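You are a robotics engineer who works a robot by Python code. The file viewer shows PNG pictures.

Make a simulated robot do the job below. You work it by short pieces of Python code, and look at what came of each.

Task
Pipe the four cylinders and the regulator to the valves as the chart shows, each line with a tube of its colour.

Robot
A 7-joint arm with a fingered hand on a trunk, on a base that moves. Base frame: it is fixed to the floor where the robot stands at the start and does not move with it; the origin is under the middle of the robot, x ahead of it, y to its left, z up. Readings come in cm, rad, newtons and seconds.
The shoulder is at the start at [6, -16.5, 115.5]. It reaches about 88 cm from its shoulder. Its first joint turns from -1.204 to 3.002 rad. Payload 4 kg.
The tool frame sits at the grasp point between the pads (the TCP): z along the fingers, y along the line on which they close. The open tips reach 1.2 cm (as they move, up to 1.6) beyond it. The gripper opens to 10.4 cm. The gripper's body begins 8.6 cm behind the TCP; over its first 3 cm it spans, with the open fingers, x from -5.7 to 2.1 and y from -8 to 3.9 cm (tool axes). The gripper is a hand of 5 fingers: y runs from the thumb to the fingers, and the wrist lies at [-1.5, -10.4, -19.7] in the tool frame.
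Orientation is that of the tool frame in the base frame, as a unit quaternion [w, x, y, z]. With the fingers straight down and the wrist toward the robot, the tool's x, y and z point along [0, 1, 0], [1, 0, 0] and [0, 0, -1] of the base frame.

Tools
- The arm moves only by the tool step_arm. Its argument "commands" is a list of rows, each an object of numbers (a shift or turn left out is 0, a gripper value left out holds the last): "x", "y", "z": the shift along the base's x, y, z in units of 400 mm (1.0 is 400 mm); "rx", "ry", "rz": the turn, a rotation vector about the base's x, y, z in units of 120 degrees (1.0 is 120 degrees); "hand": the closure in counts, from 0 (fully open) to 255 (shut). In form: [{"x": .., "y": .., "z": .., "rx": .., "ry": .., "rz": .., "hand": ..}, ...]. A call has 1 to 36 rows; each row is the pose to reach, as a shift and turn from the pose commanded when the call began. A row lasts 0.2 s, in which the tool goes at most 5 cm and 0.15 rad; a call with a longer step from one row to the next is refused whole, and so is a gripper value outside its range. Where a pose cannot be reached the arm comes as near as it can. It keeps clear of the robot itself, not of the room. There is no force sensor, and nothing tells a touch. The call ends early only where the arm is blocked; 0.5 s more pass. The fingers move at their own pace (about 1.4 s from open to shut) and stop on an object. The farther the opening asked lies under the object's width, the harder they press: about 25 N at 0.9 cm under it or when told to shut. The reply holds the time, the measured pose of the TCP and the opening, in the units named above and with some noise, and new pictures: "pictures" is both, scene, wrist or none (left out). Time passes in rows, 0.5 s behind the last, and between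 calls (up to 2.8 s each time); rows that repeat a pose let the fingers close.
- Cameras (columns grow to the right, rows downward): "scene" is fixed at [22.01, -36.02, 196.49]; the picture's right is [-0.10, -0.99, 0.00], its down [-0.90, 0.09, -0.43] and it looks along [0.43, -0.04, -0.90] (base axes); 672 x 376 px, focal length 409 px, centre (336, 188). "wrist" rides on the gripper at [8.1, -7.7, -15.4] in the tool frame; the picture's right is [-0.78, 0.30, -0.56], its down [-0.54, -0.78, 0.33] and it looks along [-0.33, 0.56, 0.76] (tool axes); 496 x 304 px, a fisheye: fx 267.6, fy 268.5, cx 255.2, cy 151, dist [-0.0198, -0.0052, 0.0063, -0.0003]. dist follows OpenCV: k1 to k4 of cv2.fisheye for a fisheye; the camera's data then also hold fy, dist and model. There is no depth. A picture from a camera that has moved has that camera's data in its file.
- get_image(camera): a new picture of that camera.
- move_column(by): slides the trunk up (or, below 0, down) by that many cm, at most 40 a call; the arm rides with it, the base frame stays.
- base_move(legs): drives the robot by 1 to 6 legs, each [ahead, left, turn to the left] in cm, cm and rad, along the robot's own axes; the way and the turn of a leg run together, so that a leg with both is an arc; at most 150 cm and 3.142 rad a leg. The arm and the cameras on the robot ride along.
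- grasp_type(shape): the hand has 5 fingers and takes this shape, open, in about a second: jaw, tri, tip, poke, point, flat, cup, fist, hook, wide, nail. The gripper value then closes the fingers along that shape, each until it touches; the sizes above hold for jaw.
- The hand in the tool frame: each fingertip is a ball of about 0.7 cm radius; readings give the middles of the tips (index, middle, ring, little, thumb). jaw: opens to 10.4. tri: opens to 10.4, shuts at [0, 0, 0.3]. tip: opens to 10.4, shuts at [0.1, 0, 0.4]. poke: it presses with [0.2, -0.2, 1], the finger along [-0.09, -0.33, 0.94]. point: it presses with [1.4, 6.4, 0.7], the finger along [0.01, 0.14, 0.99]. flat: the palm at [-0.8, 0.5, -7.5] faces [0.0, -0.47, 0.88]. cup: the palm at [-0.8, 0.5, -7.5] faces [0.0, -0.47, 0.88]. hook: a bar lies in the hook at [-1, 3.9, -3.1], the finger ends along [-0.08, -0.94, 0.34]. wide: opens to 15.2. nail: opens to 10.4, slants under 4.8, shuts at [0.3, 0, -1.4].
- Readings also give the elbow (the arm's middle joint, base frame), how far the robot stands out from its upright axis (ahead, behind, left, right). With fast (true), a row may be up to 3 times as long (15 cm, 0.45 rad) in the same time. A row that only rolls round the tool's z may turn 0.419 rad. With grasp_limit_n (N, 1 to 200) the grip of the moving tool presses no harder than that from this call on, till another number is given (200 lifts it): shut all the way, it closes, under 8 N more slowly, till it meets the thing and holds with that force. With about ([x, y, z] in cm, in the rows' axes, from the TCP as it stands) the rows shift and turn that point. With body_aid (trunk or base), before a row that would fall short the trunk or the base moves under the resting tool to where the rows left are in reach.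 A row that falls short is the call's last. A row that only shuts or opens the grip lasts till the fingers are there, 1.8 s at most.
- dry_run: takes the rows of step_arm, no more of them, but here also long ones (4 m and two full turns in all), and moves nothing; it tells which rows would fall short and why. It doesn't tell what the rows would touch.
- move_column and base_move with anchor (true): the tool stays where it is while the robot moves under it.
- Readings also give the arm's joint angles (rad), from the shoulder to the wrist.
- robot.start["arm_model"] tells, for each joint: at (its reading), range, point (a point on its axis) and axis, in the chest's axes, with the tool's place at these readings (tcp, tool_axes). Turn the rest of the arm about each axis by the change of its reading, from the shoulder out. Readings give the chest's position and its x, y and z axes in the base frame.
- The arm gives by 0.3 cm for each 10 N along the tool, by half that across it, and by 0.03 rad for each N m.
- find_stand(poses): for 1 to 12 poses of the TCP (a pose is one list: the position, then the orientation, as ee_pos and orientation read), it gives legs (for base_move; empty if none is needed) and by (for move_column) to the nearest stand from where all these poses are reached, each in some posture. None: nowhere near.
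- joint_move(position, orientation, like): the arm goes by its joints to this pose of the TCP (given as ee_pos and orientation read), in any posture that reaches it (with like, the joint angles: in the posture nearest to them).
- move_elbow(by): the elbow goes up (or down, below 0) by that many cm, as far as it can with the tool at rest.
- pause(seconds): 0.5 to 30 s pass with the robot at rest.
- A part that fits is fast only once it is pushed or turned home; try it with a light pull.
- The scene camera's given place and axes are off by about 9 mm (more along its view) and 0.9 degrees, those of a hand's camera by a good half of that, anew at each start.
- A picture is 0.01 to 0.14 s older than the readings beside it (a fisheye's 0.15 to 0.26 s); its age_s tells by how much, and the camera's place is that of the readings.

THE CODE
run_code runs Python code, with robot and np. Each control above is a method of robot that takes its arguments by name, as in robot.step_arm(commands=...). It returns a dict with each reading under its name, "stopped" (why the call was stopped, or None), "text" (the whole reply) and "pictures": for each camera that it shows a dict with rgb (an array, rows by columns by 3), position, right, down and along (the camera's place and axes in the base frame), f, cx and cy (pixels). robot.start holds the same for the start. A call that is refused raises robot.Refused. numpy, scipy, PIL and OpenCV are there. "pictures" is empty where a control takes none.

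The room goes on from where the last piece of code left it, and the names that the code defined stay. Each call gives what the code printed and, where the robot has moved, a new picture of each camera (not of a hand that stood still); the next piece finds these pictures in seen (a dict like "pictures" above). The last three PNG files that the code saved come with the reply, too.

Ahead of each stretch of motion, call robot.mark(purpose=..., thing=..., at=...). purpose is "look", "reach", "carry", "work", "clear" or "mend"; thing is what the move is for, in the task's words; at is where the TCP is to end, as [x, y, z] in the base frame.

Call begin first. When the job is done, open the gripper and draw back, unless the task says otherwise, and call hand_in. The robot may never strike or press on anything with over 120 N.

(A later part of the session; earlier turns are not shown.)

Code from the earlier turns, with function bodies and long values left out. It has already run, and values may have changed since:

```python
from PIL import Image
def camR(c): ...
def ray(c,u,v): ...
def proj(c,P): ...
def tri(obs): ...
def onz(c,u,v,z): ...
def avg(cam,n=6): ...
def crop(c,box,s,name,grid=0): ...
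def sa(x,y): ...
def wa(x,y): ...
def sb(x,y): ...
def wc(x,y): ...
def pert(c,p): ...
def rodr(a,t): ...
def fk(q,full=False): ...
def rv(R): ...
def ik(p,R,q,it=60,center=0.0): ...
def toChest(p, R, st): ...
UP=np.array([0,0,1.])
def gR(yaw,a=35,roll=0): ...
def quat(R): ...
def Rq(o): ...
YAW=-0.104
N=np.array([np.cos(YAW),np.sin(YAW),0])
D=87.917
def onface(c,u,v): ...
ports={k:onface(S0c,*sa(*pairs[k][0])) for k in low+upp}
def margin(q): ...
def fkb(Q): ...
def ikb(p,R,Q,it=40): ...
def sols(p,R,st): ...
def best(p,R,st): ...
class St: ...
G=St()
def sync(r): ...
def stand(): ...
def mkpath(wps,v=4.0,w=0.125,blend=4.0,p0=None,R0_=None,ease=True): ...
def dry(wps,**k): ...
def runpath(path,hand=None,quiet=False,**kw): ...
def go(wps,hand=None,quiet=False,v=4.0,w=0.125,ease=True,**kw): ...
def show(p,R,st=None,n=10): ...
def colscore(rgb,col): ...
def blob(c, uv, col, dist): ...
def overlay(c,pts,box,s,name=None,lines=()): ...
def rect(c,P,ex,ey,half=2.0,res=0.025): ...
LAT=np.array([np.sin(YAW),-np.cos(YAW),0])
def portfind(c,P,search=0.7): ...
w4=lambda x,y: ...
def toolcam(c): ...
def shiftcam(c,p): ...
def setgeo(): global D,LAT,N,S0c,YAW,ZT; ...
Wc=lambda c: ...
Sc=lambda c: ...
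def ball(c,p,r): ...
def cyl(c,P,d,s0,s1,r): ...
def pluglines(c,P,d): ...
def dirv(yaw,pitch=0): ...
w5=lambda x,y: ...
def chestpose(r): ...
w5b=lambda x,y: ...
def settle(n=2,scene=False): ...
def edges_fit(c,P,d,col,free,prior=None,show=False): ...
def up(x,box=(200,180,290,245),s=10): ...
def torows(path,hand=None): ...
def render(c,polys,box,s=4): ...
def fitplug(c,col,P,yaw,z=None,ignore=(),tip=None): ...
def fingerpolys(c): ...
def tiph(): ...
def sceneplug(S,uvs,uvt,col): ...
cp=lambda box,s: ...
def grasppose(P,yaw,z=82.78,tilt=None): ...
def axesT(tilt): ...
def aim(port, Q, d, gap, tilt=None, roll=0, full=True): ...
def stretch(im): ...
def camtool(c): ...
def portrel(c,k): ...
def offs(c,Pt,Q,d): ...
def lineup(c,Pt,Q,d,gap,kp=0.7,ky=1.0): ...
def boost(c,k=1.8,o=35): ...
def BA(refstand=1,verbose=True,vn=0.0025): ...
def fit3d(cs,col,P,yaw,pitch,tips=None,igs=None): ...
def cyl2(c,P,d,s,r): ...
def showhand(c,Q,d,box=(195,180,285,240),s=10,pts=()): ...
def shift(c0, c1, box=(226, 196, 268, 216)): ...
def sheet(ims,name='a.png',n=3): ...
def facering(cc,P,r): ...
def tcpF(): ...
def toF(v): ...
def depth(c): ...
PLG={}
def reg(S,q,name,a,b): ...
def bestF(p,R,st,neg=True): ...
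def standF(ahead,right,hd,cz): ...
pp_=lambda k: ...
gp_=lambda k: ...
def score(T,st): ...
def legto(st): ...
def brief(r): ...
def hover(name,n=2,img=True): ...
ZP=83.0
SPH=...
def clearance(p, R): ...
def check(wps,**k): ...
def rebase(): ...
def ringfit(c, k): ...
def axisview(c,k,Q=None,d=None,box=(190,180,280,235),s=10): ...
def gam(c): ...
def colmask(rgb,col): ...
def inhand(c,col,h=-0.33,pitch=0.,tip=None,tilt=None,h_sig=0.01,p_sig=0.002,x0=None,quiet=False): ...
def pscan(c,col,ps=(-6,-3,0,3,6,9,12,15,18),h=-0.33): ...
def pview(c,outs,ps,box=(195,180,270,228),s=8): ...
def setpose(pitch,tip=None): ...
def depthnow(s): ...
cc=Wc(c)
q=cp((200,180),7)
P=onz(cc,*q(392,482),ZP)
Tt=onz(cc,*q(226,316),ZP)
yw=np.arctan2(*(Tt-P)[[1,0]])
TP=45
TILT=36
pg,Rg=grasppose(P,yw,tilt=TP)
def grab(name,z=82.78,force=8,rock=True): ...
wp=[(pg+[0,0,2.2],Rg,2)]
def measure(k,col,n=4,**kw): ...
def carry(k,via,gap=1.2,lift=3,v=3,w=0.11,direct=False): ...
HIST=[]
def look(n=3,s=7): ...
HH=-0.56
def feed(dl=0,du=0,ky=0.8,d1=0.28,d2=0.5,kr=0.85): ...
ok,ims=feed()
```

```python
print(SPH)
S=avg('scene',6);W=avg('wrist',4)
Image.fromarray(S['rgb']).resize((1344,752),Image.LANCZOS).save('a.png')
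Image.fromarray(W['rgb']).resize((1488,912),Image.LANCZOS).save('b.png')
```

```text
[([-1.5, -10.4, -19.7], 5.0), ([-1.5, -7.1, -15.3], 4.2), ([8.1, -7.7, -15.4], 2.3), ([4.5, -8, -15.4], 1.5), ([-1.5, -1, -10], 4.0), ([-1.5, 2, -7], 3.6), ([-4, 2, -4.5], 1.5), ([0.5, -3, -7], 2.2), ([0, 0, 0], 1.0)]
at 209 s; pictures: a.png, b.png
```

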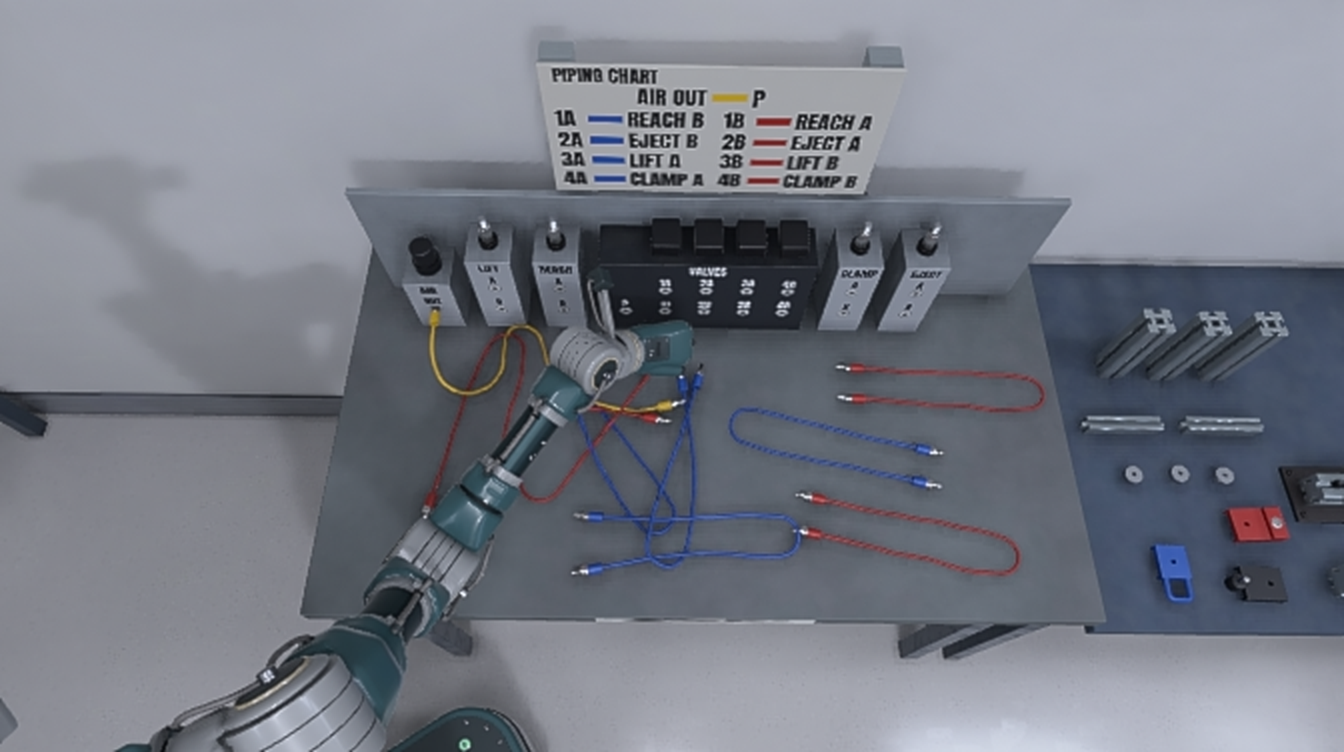

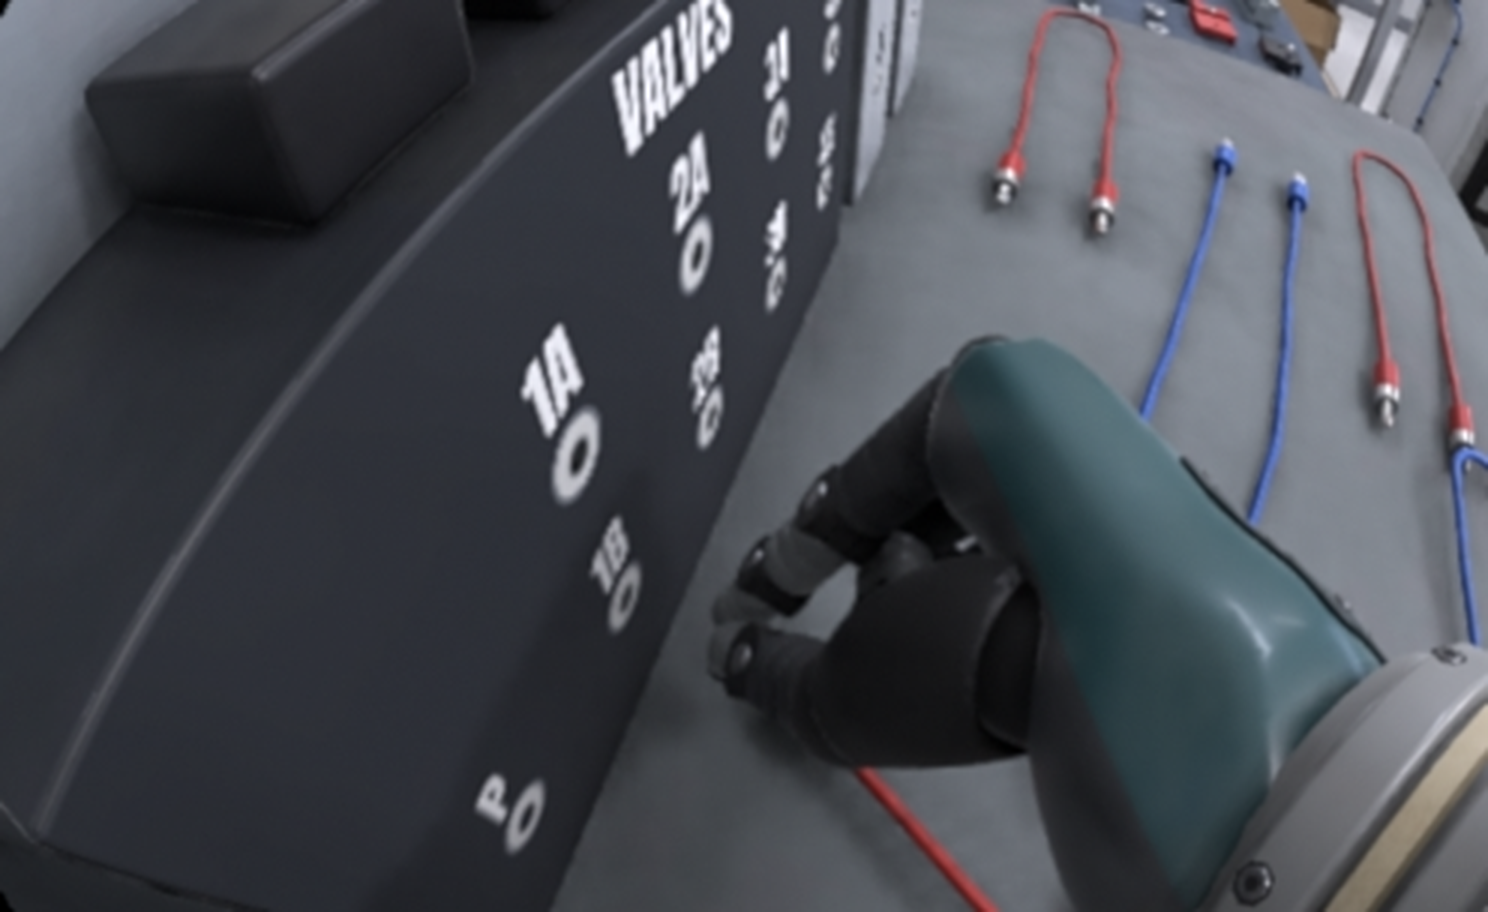

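```python
R=gR(np.radians(-28),28)
p=np.array([78.6,-39.8,87.3])
print(check([(p,R)]))
robot.mark(purpose='mend',thing='red tube plug for 1B',at=p.tolist())
go([(p,R)],v=2.5)
G.r=robot.grasp_type(shape='nail');print(G.r['text'])
c=settle(3);G.c=c
Image.fromarray(gam(c)['rgb']).resize((1488,912),Image.LANCZOS).save('b.png')
```

```text
6 rows, clearance 2.2 every row is in reach
True
t 210.4 pos [78.49, -39.82, 87.29] gap 0.03 stopped None q [0.665, 0.232, 1.101, 1.321, -1.072, -1.253, 1.557] elbow [48.7, -5.83, 98.34] chestz 123.54
  err [-0.11 -0.02 -0.01] 0.004
t: 211.3
ee_pos: [78.49, -39.81, 87.27]
orientation: [0.059, 0.941, -0.235, 0.236]
finger_gap: 9.12
shape: nail
fingertips: [[0.07, 5.54, 0.3], [-0.81, -0.44, -4.97], [-2.5, -0.71, -5.84], [-3.72, -0.75, -6.51], [-0.01, -5.61, 0.21]]
joint angles: [0.665, 0.232, 1.101, 1.321, -1.07, -1.253, 1.555]
elbow: [48.7, -5.83, 98.34]
trunk travel left (down, up): [-73.1, 17.9]
robot x, y, heading: [13.03, 4.66, 0.48]
stands out: [45.9, 24.0, 24.0, 74.3]
chest position: [13.45, 4.34, 123.54]
chest axes: [[0.8855, 0.4646, -0.0021], [-0.4646, 0.8855, 0.0035], [0.0035, -0.0021, 1.0]]
at 213 s; pictures: scene, wrist, b.png
```

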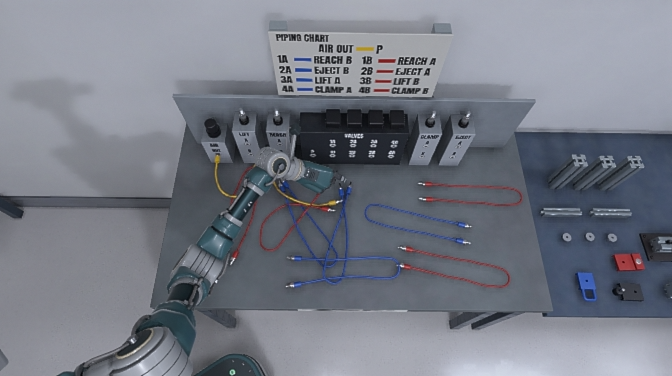

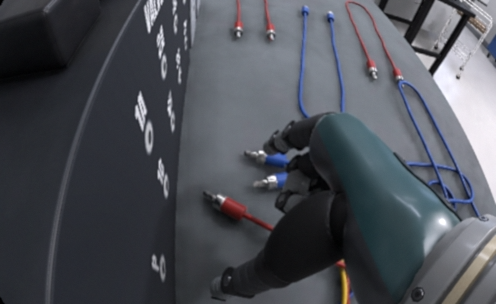

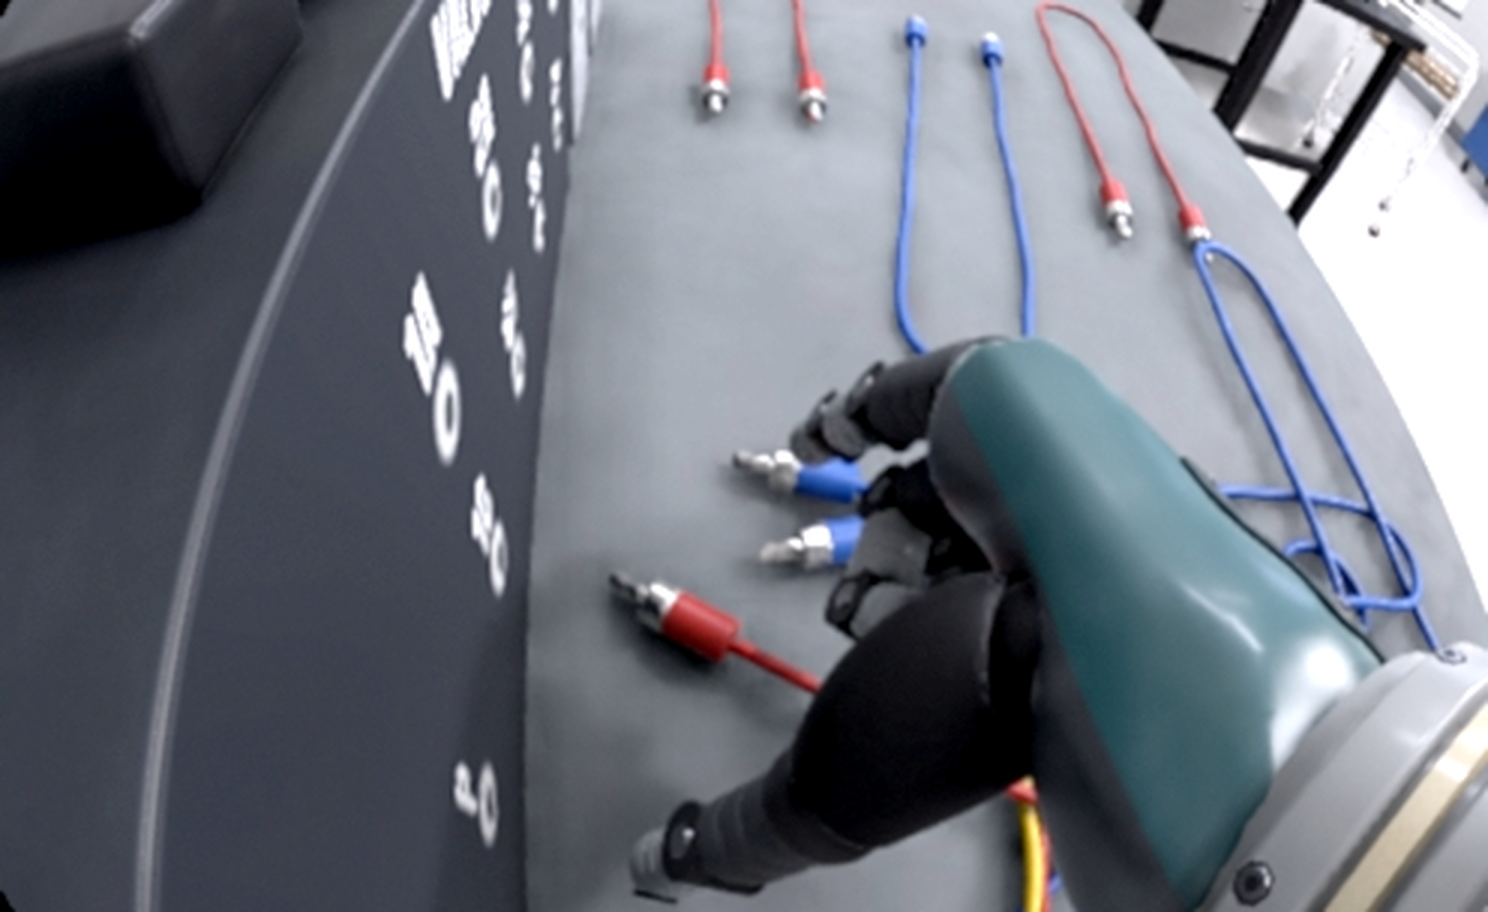

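```python
cc=Wc(G.c)
A=onz(cc,700/3-.33,627/3-.33,83.0);B=onz(cc,615/3-.33,583/3-.33,83.0)
PLG['R2b']=(np.r_[A[:2],ZP],np.arctan2(*(B-A)[[1,0]]))
PLG['R2b']=fitplug(cc,'R',*PLG['R2b'],ZP);print(PLG['R2b'][0],np.degrees(PLG['R2b'][1]), 'from face',D-PLG['R2b'][0]@N)
G.r=robot.step_arm(commands=torows([(G.p,G.R)],[188]));print(G.r['text'])
c=settle(4);G.c=c;print(G.r['fingertips'],G.r['finger_gap'])
Image.fromarray(gam(c)['rgb']).resize((1488,912),Image.LANCZOS).save('b.png')
tc=Wc(toolcam(c));ft=np.array(G.r['fingertips'])
overlay(gam(c),[proj(tc,f) for f in ft],(200,140,330,270),8,'a.png',[np.r_[ball(tc,f,.7)] for f in ft[[0,4]]] if False else [])
S=avg('scene',6);crop(S,(250,120,380,220),9,'c.png')
```

```text
[ 79.04 -41.67  83.  ] -37.64538314062451 from face 5.2025999869316735
t: 217.0
ee_pos: [78.5, -39.81, 87.28]
orientation: [0.059, 0.941, -0.235, 0.236]
finger_gap: 2.77
shape: nail
fingertips: [[0.15, 2.03, -1.44], [-0.78, -0.44, -4.7], [-2.47, -0.64, -5.51], [-3.63, -0.85, -6.2], [0.17, -2.22, -1.46]]
joint angles: [0.665, 0.232, 1.101, 1.321, -1.07, -1.253, 1.555]
elbow: [48.7, -5.83, 98.34]
joints allow a turn about the tool's z of: [1.92, -2.269]
trunk travel left (down, up): [-73.1, 17.9]
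robot x, y, heading: [13.03, 4.66, 0.48]
stands out: [45.9, 24.0, 24.0, 72.6]
chest position: [13.45, 4.34, 123.54]
chest axes: [[0.8855, 0.4646, -0.0021], [-0.4646, 0.8855, 0.0035], [0.0035, -0.0021, 1.0]]
[[0.21, 2.12, -1.41], [-0.78, -0.44, -4.7], [-2.47, -0.64, -5.51], [-3.63, -0.85, -6.2], [0.17, -2.22, -1.46]] 2.78
at 218 s; pictures: scene, wrist, b.png, a.png, c.png
```

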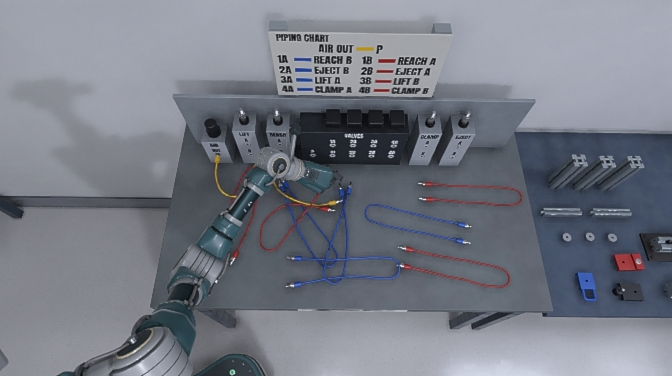

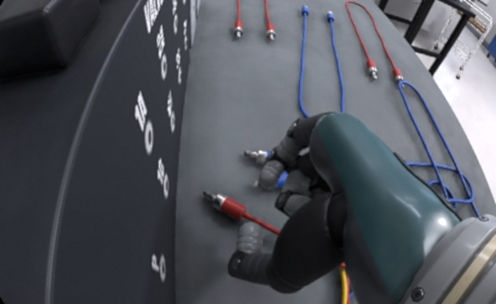

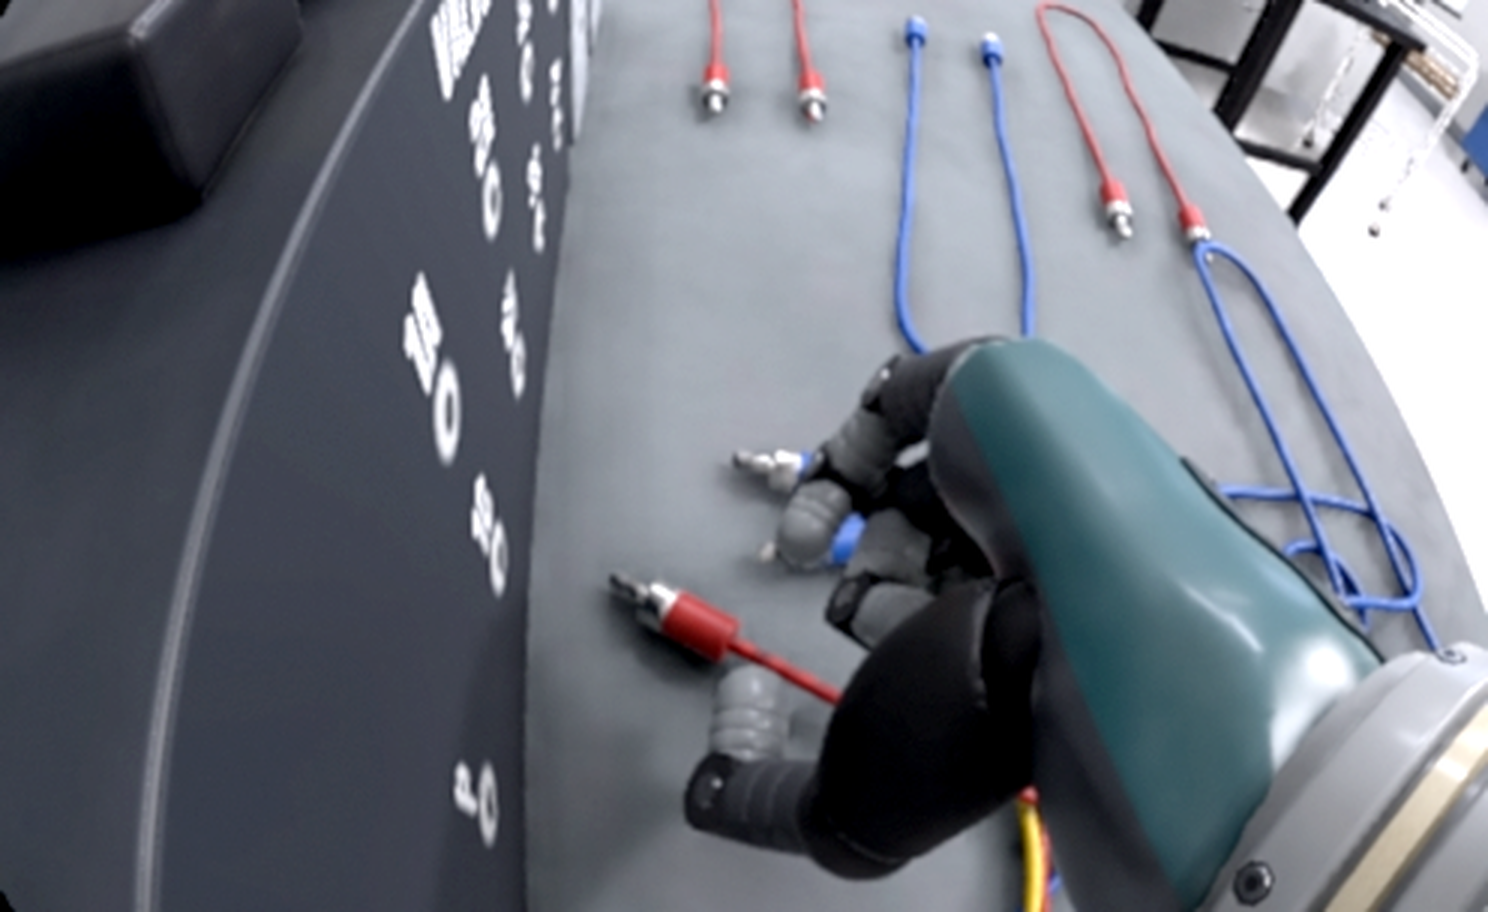

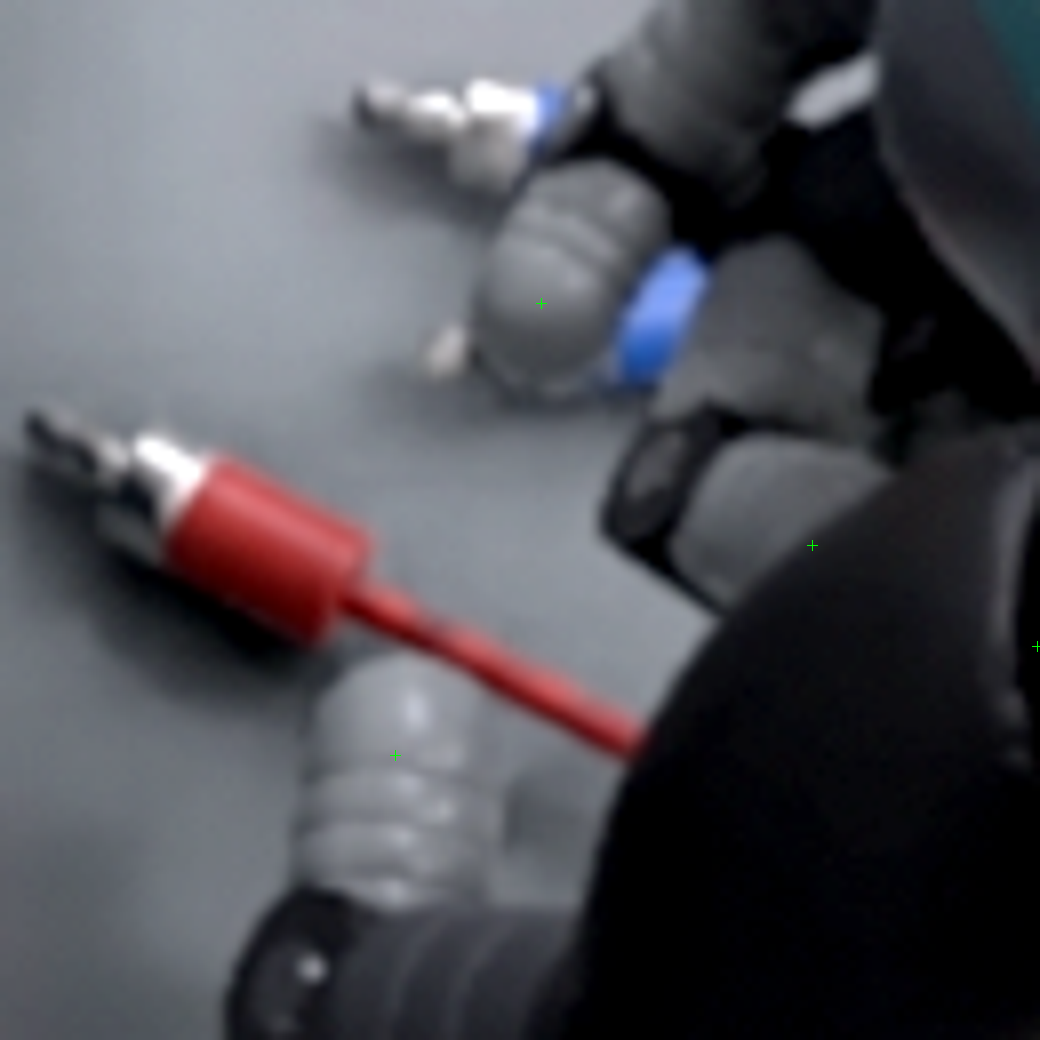

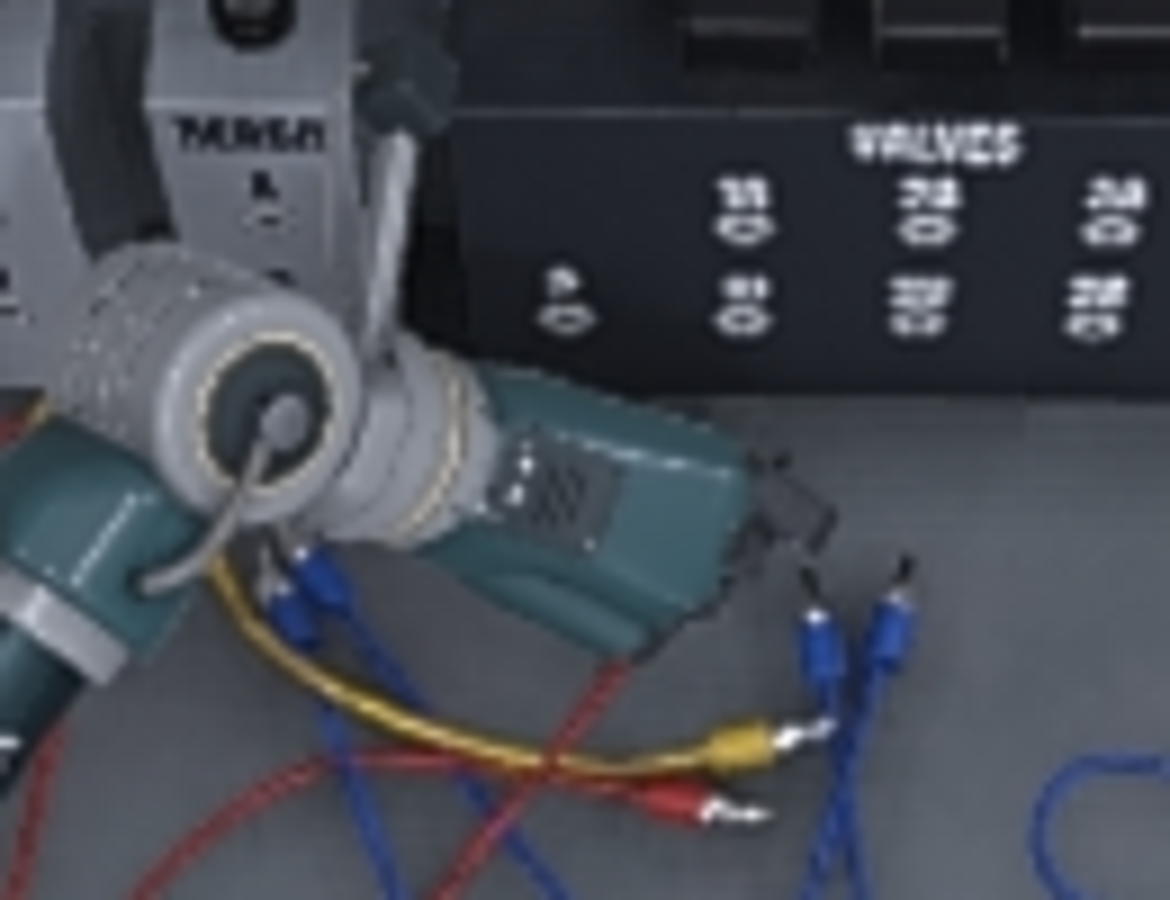

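```python
c=avg('wrist',16);c['tp']=G.c['tp'];c['tR']=G.c['tR'];tc=Wc(toolcam(c))
def atx(u,v,x):
    r=ray(tc,u,v);return tc['position']+r*(x-tc['position'][0])/r[0]
for nm,(u,v),x in [('thumb IP',(238.5,260.5),0.95),('index DIP',(272.6,152),0.95),('index PIP',(294,124),1.1),('mid DIP',(282,198),0.0),('nail edge',(267,189.5),0.2)]:
    print(nm,atx(u,v,x))
g=dict(c);g['rgb']=np.clip((c['rgb'].astype(float)-35)*3.2,0,255).astype(np.uint8)
a=np.array(crop(g,(245,145,305,205),14,None));b=np.array(crop(g,(220,212,280,272),14,None))
Image.fromarray(np.hstack([a,b])).save('a.png')
```

```text
thumb IP [ 0.95 -4.36 -2.76]
index DIP [ 0.95  3.51 -2.35]
index PIP [ 1.1   5.01 -4.29]
mid DIP [ 0.    0.05 -3.64]
nail edge [ 0.2  1.  -1.9]
at 218 s; pictures: a.png
```

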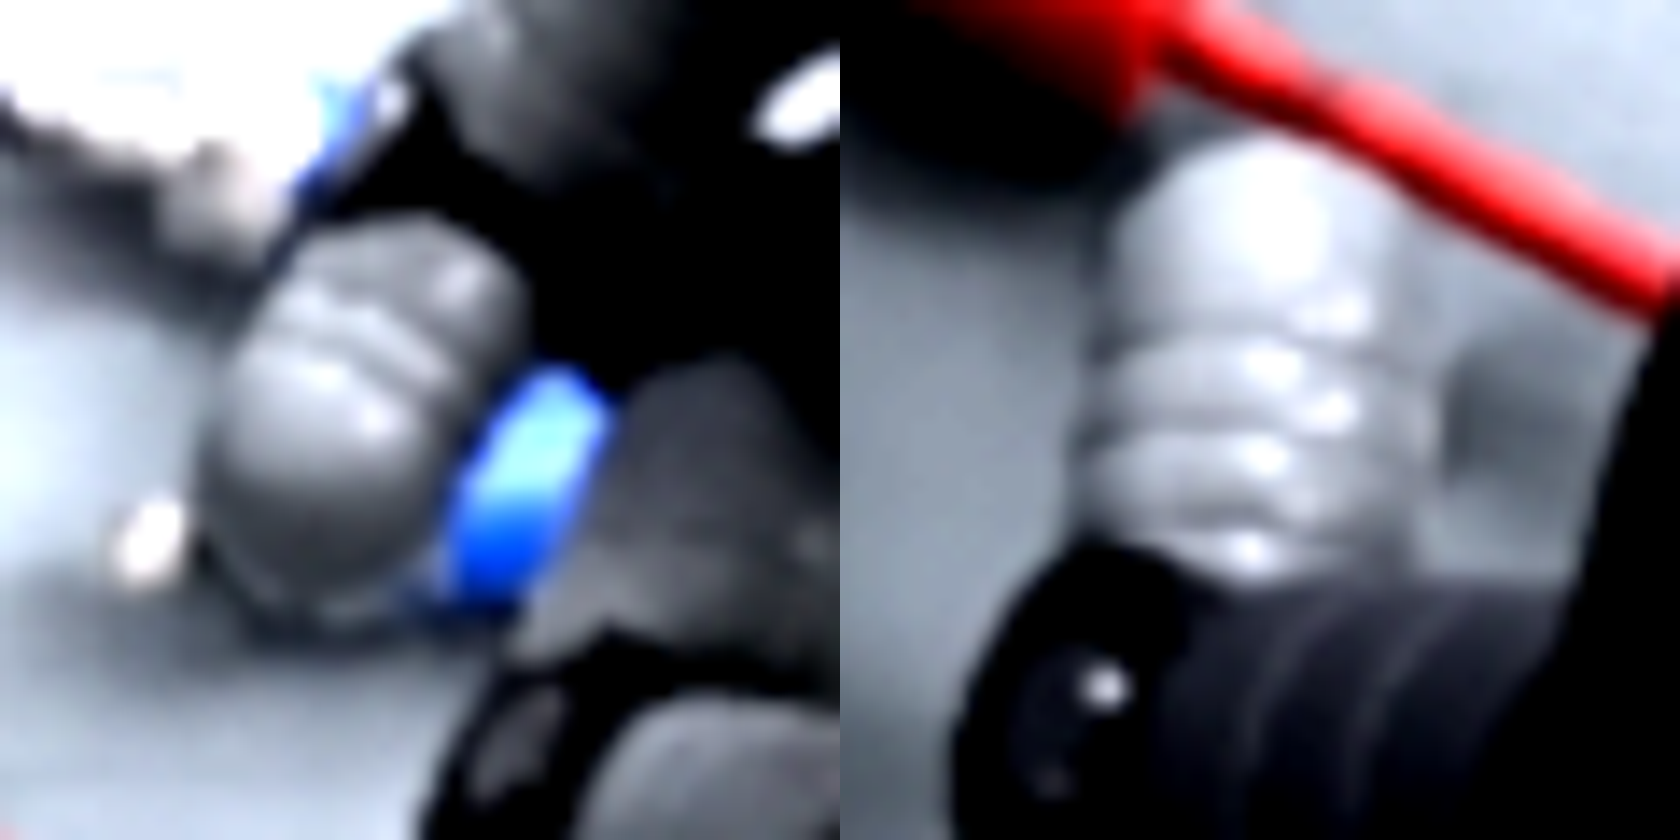

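```python
cc=Wc(G.c)
for nm,a,b in(('B2a',(848,541),(762,553)),('B2b',(828,482),(737,460))):
    A=onz(cc,a[0]/3-.33,a[1]/3-.33,83.0);B=onz(cc,b[0]/3-.33,b[1]/3-.33,83.0);print(nm,A,B)
NP=np.array([0.18,-0.08,-1.45])
def npose(P,yaw,z,tilt,back=0.15):
    R=gR(yaw,tilt,0);return np.r_[P[:2],z]-back*dirv(yaw)-R@NP,R
P,yw=PLG['R2b'];yh=np.radians(-31.5)
ph,Rh=npose(P,yh,84.6,33);pg,Rg=npose(P,yh,83.3,33)
print(ph,pg,[pg+Rg@np.array(v) for v in([.2,2.05,-1.44],[.2,3.5,-2.35])])
if check([(ph,Rh),(pg,Rg),npose(P,yh,82.7,33)]):
    robot.mark(purpose='reach',thing='red tube plug for 1B',at=pg.tolist())
    go([(ph,Rh,2.5),(pg,Rg,1.0)])
    c=settle(3);G.c=c;print(tiph(),G.r['fingertips'])
    cc=Wc(c);P2,y2=fitplug(cc,'R',P,yw,ZP);print(P2-P,np.degrees(y2-yw))
    overlay(gam(c),[],(200,140,330,270),8,'a.png',pluglines(cc,P2,dirv(y2)))
```

```text
B2a [ 74.04 -43.9   83.  ] [ 76.84 -43.83  83.  ]
B2b [ 74.2  -46.12  83.  ] [ 77.06 -47.28  83.  ]
[ 79.42 -41.99  83.29] [ 79.42 -41.99  81.99] [array([ 77.82, -43.41,  83.3 ]), array([ 76.64, -44.39,  84.07])]
4 rows, clearance 0.6 every row is in reach
t 219.0 pos [79.42, -42.06, 82.12] gap 2.78 stopped None q [0.613, 0.283, 1.119, 1.117, -1.114, -1.115, 1.82] elbow [48.08, -8.14, 97.81] chestz 123.58
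  err [ 0.   -0.07  0.13] 0.008
[83.4, 83.39] [[0.21, 2.12, -1.41], [-0.88, -0.38, -4.65], [-2.47, -0.64, -5.51], [-3.63, -0.85, -6.2], [0.17, -2.22, -1.46]]
[ 0.09 -0.12  0.  ] -0.2635908005118547
at 220 s; pictures: scene, wrist, a.png
```

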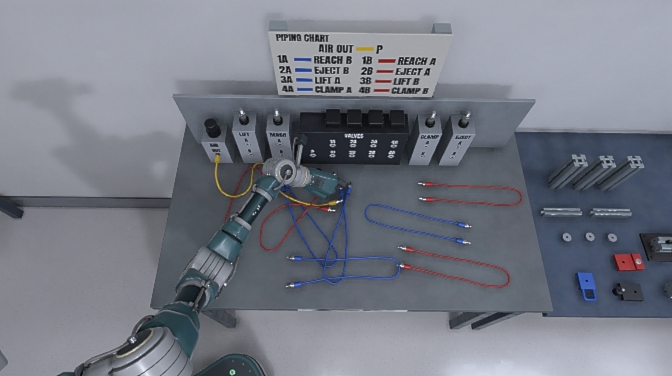

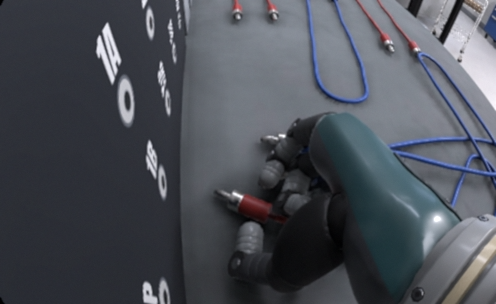

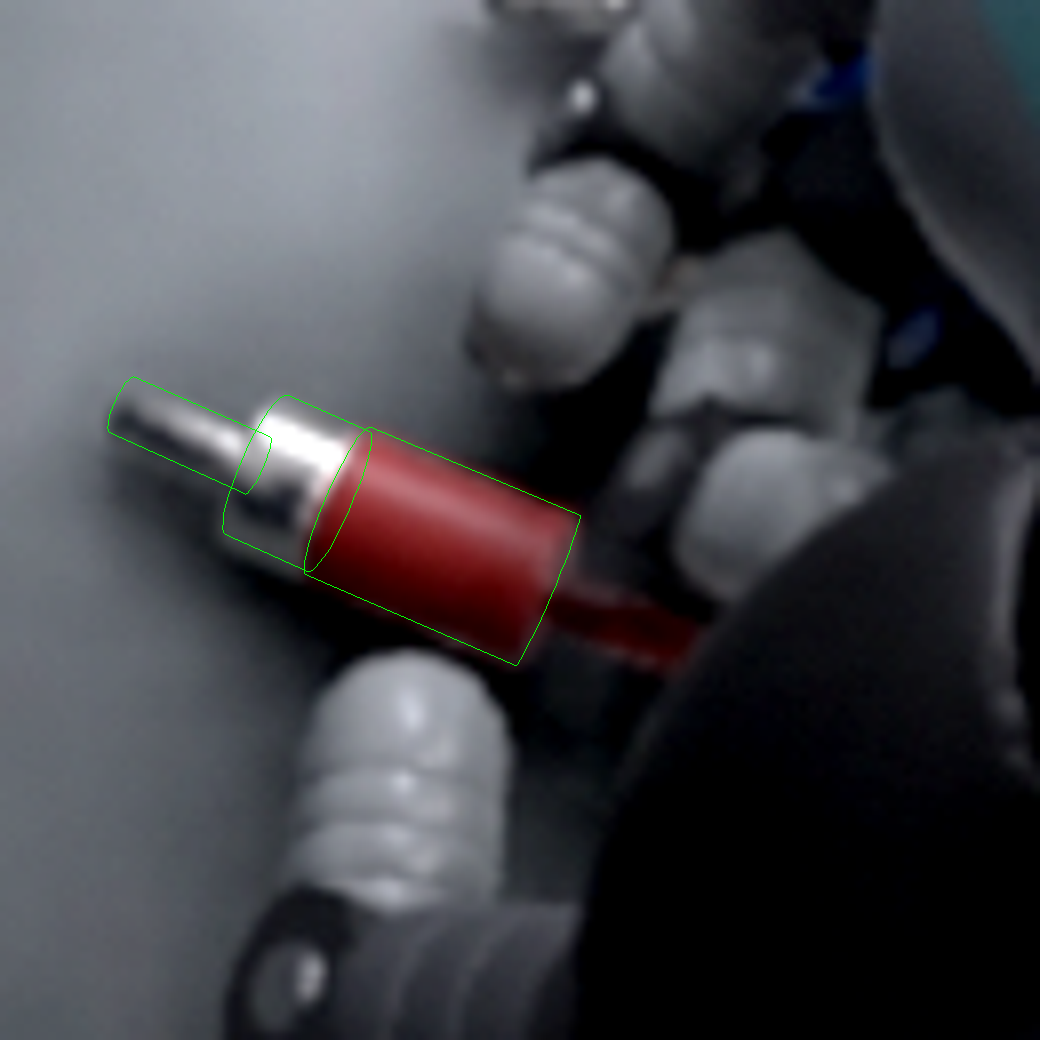

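```python
PLG['R2b']=(P2,y2);c1=G.c
pg,Rg=npose(P2,yh,82.7,33)
go([(pg+[0,0.05,0],Rg,0.6)],ease=False)
c=settle(3);G.c=c;print(tiph(),G.r['fingertips'],np.array(G.r['ee_pos'])-G.p)
cc=Wc(c);P3,y3=fitplug(cc,'R',P2,y2,ZP,ignore=[ball(Wc(toolcam(c)),np.array(G.r['fingertips'][4]),.85)]);print(P3-P2,np.degrees(y3-y2))
overlay(gam(c),[],(200,140,330,270),8,'a.png',pluglines(cc,P3,dirv(y3)))
```

```text
t 221.2 pos [79.28, -41.99, 82.08] gap 2.75 stopped None q [0.613, 0.288, 1.115, 1.098, -1.126, -1.11, 1.838] elbow [48.51, -8.25, 97.56] chestz 123.6
  err [-0.23  0.07  0.69] 0.013
[83.35, 83.33] [[0.23, 2.12, -1.35], [-0.92, -0.4, -4.79], [-2.47, -0.64, -5.51], [-3.63, -0.85, -6.2], [0.17, -2.22, -1.46]] [-0.18  0.09  0.66]
[-0.07  0.2   0.  ] -1.3225944454884402
at 223 s; pictures: scene, wrist, a.png
```

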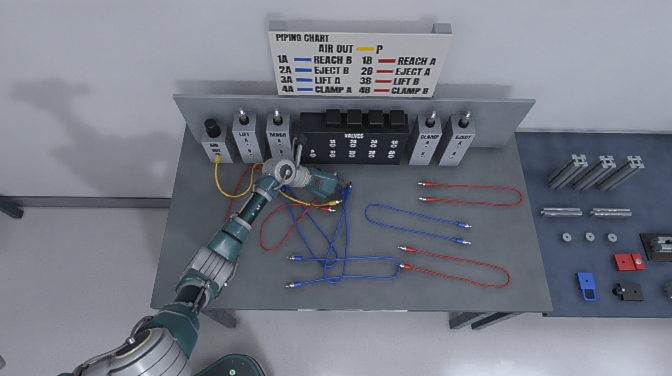

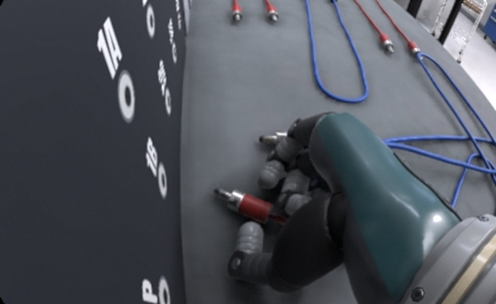

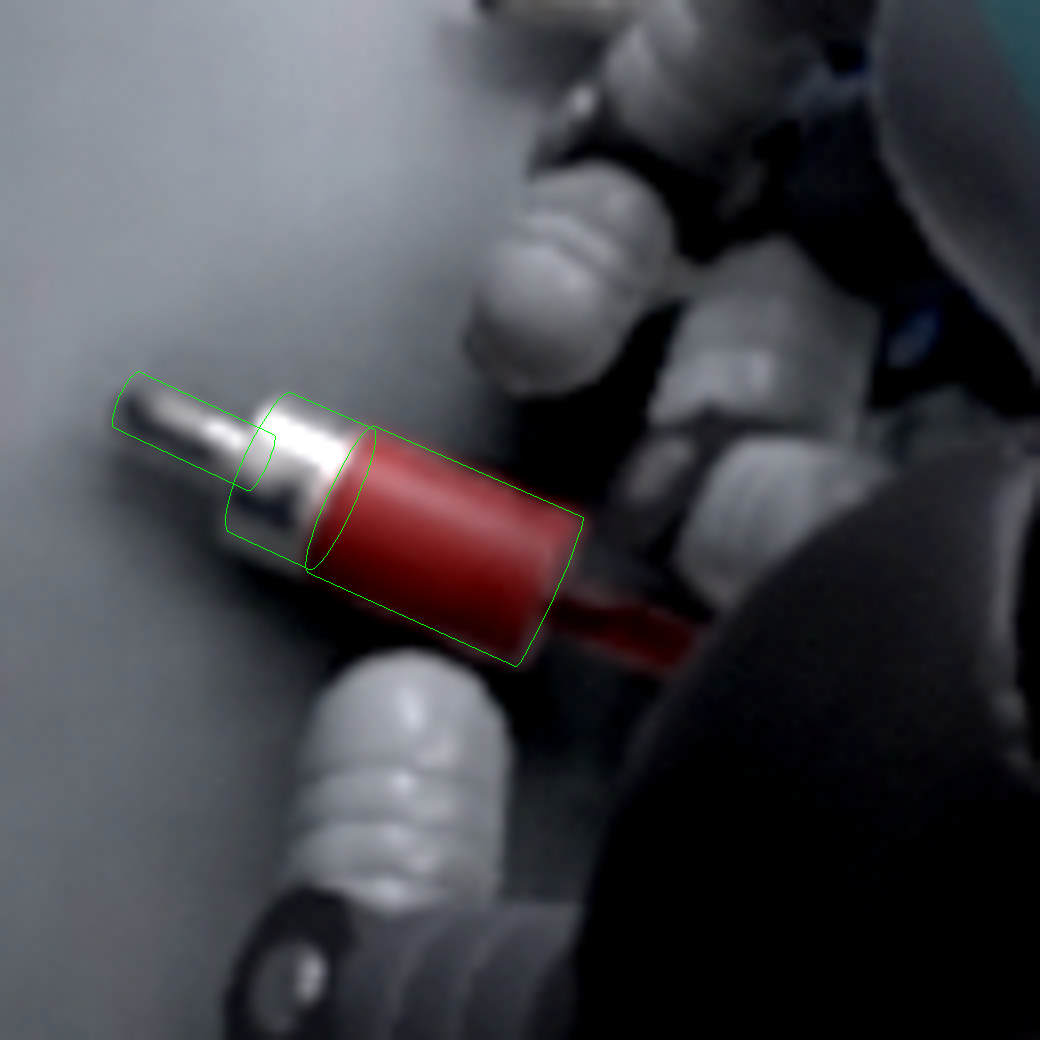

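```python
er=rv(Rq(G.r['orientation'])@G.R.T);print('rot err in (along,right,up)',er@dirv(yh),er@np.cross(dirv(yh),UP),er[2])
cc=Wc(G.c);print('B2a tip now',onz(cc,284.5,174.5,83.0))
robot.mark(purpose='reach',thing='red tube plug for 1B',at=(G.p+[0,0,0.5]).tolist())
go([(G.p+[0,0,0.5],G.R)],v=1,ease=False,quiet=True);print(np.array(G.r['ee_pos'])-G.p,tiph(),G.r['fingertips'])
G.r=robot.step_arm(commands=torows([(G.p,G.R)]*2,[255]*2),grasp_limit_n=5)
c=settle(3);G.c=c;G.col='R';print(G.r['finger_gap'],tiph(),G.r['fingertips'],np.array(G.r['ee_pos'])-G.p)
overlay(gam(c),[],(200,140,330,270),8,'a.png',pluglines(Wc(c),P3,dirv(y3)))
```

```text
rot err in (along,right,up) -0.017726668973586976 -0.004365642170711781 -0.002049544565882825
B2a tip now [ 76.32 -43.66  83.  ]
[-0.09  0.08  0.23] [83.4, 83.42] [[0.23, 2.12, -1.35], [-0.95, -0.22, -4.58], [-2.47, -0.64, -5.51], [-3.63, -0.85, -6.2], [0.17, -2.22, -1.46]]
0.78 [83.11, 83.14] [[0.4, 1.05, -1.3], [-0.9, -0.24, -5.32], [-2.54, -0.56, -6.13], [-3.62, -0.69, -6.6], [0.13, -1.45, -1.51]] [-0.1  -0.01 -0.09]
at 228 s; pictures: scene, wrist, a.png
```

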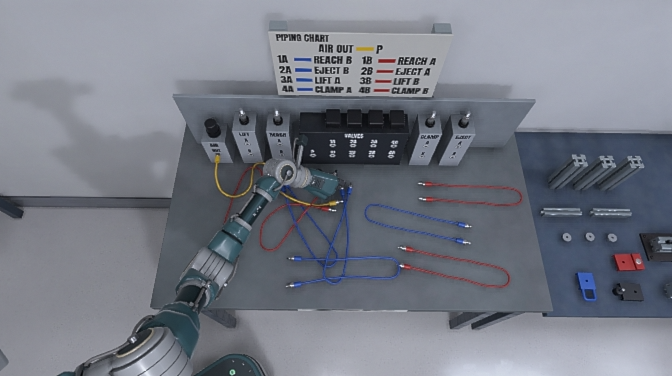

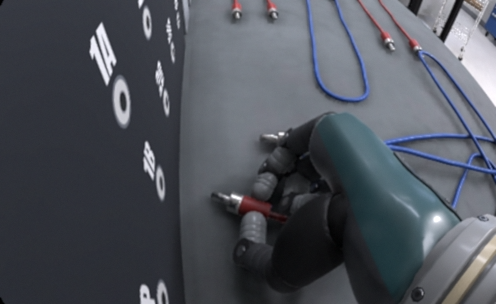

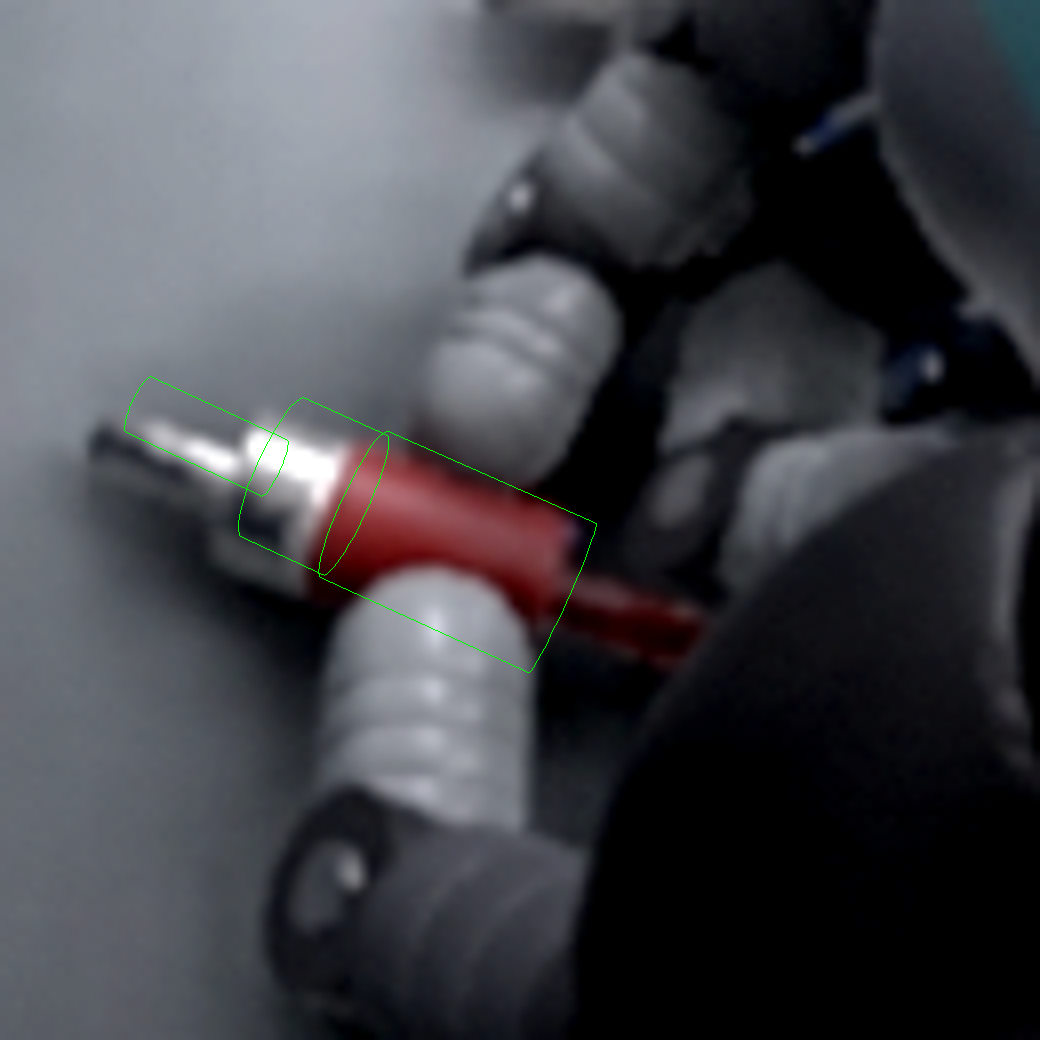

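```python
for t,c_,r in HIST[-40:]: print(round(t),r['finger_gap'],r['fingertips'][0],r['fingertips'][4],round(np.linalg.norm(np.array(r['fingertips'][0])-r['fingertips'][4]),2))
c0=G.c
pin=G.p+G.R@NP
R1=gR(np.radians(-12),30);p1=np.array([78.6,-38.6,83.9])-R1@NP
if check([(G.p+[0,0,0.8],G.R,0.8),(p1,R1,2)],w=0.1):
    robot.mark(purpose='carry',thing='red tube plug for 1B',at=p1.tolist())
    go([(G.p+[0,0,0.8],G.R,0.8),(p1,R1,2)],w=0.1)
    ims=[np.array(crop(gam(c0),(200,170,290,245),7,None))];cs=[]
    for i in range(3):
        c=settle(3);cs.append(c);G.c=c;ims.append(np.array(crop(gam(c),(200,170,290,245),7,None)))
        print(G.r['t'],G.r['finger_gap'],G.r['fingertips'][0],G.r['fingertips'][4],shift(c0,c,(234,194,274,214)))
    sheet(ims,n=2)
```

```text
205 0.58 [0.14, 0.97, 0.53] [0.1, -1.29, 0.29] 2.27
209 0.03 [0.27, 0.33, 0.42] [0.05, -0.48, 0.37] 0.84
6 rows, clearance 0.5 every row is in reach
t 230.1 pos [79.05, -38.77, 82.47] gap 0.78 stopped None q [0.518, 0.188, 1.124, 1.363, -0.813, -1.045, 1.353] elbow [44.83, -6.56, 95.6] chestz 123.56
  err [-0.09  0.03 -0.08] 0.006
230.8 0.78 [0.4, 1.05, -1.3] [0.13, -1.45, -1.51] [-0.65  0.22 -2.32]
231.3 0.78 [0.4, 1.05, -1.3] [0.13, -1.45, -1.51] [-0.65  0.22 -2.29]
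231.8 0.78 [0.4, 1.05, -1.3] [0.13, -1.45, -1.51] [-0.63  0.23 -2.35]
at 232 s; pictures: scene, wrist, a.png
```

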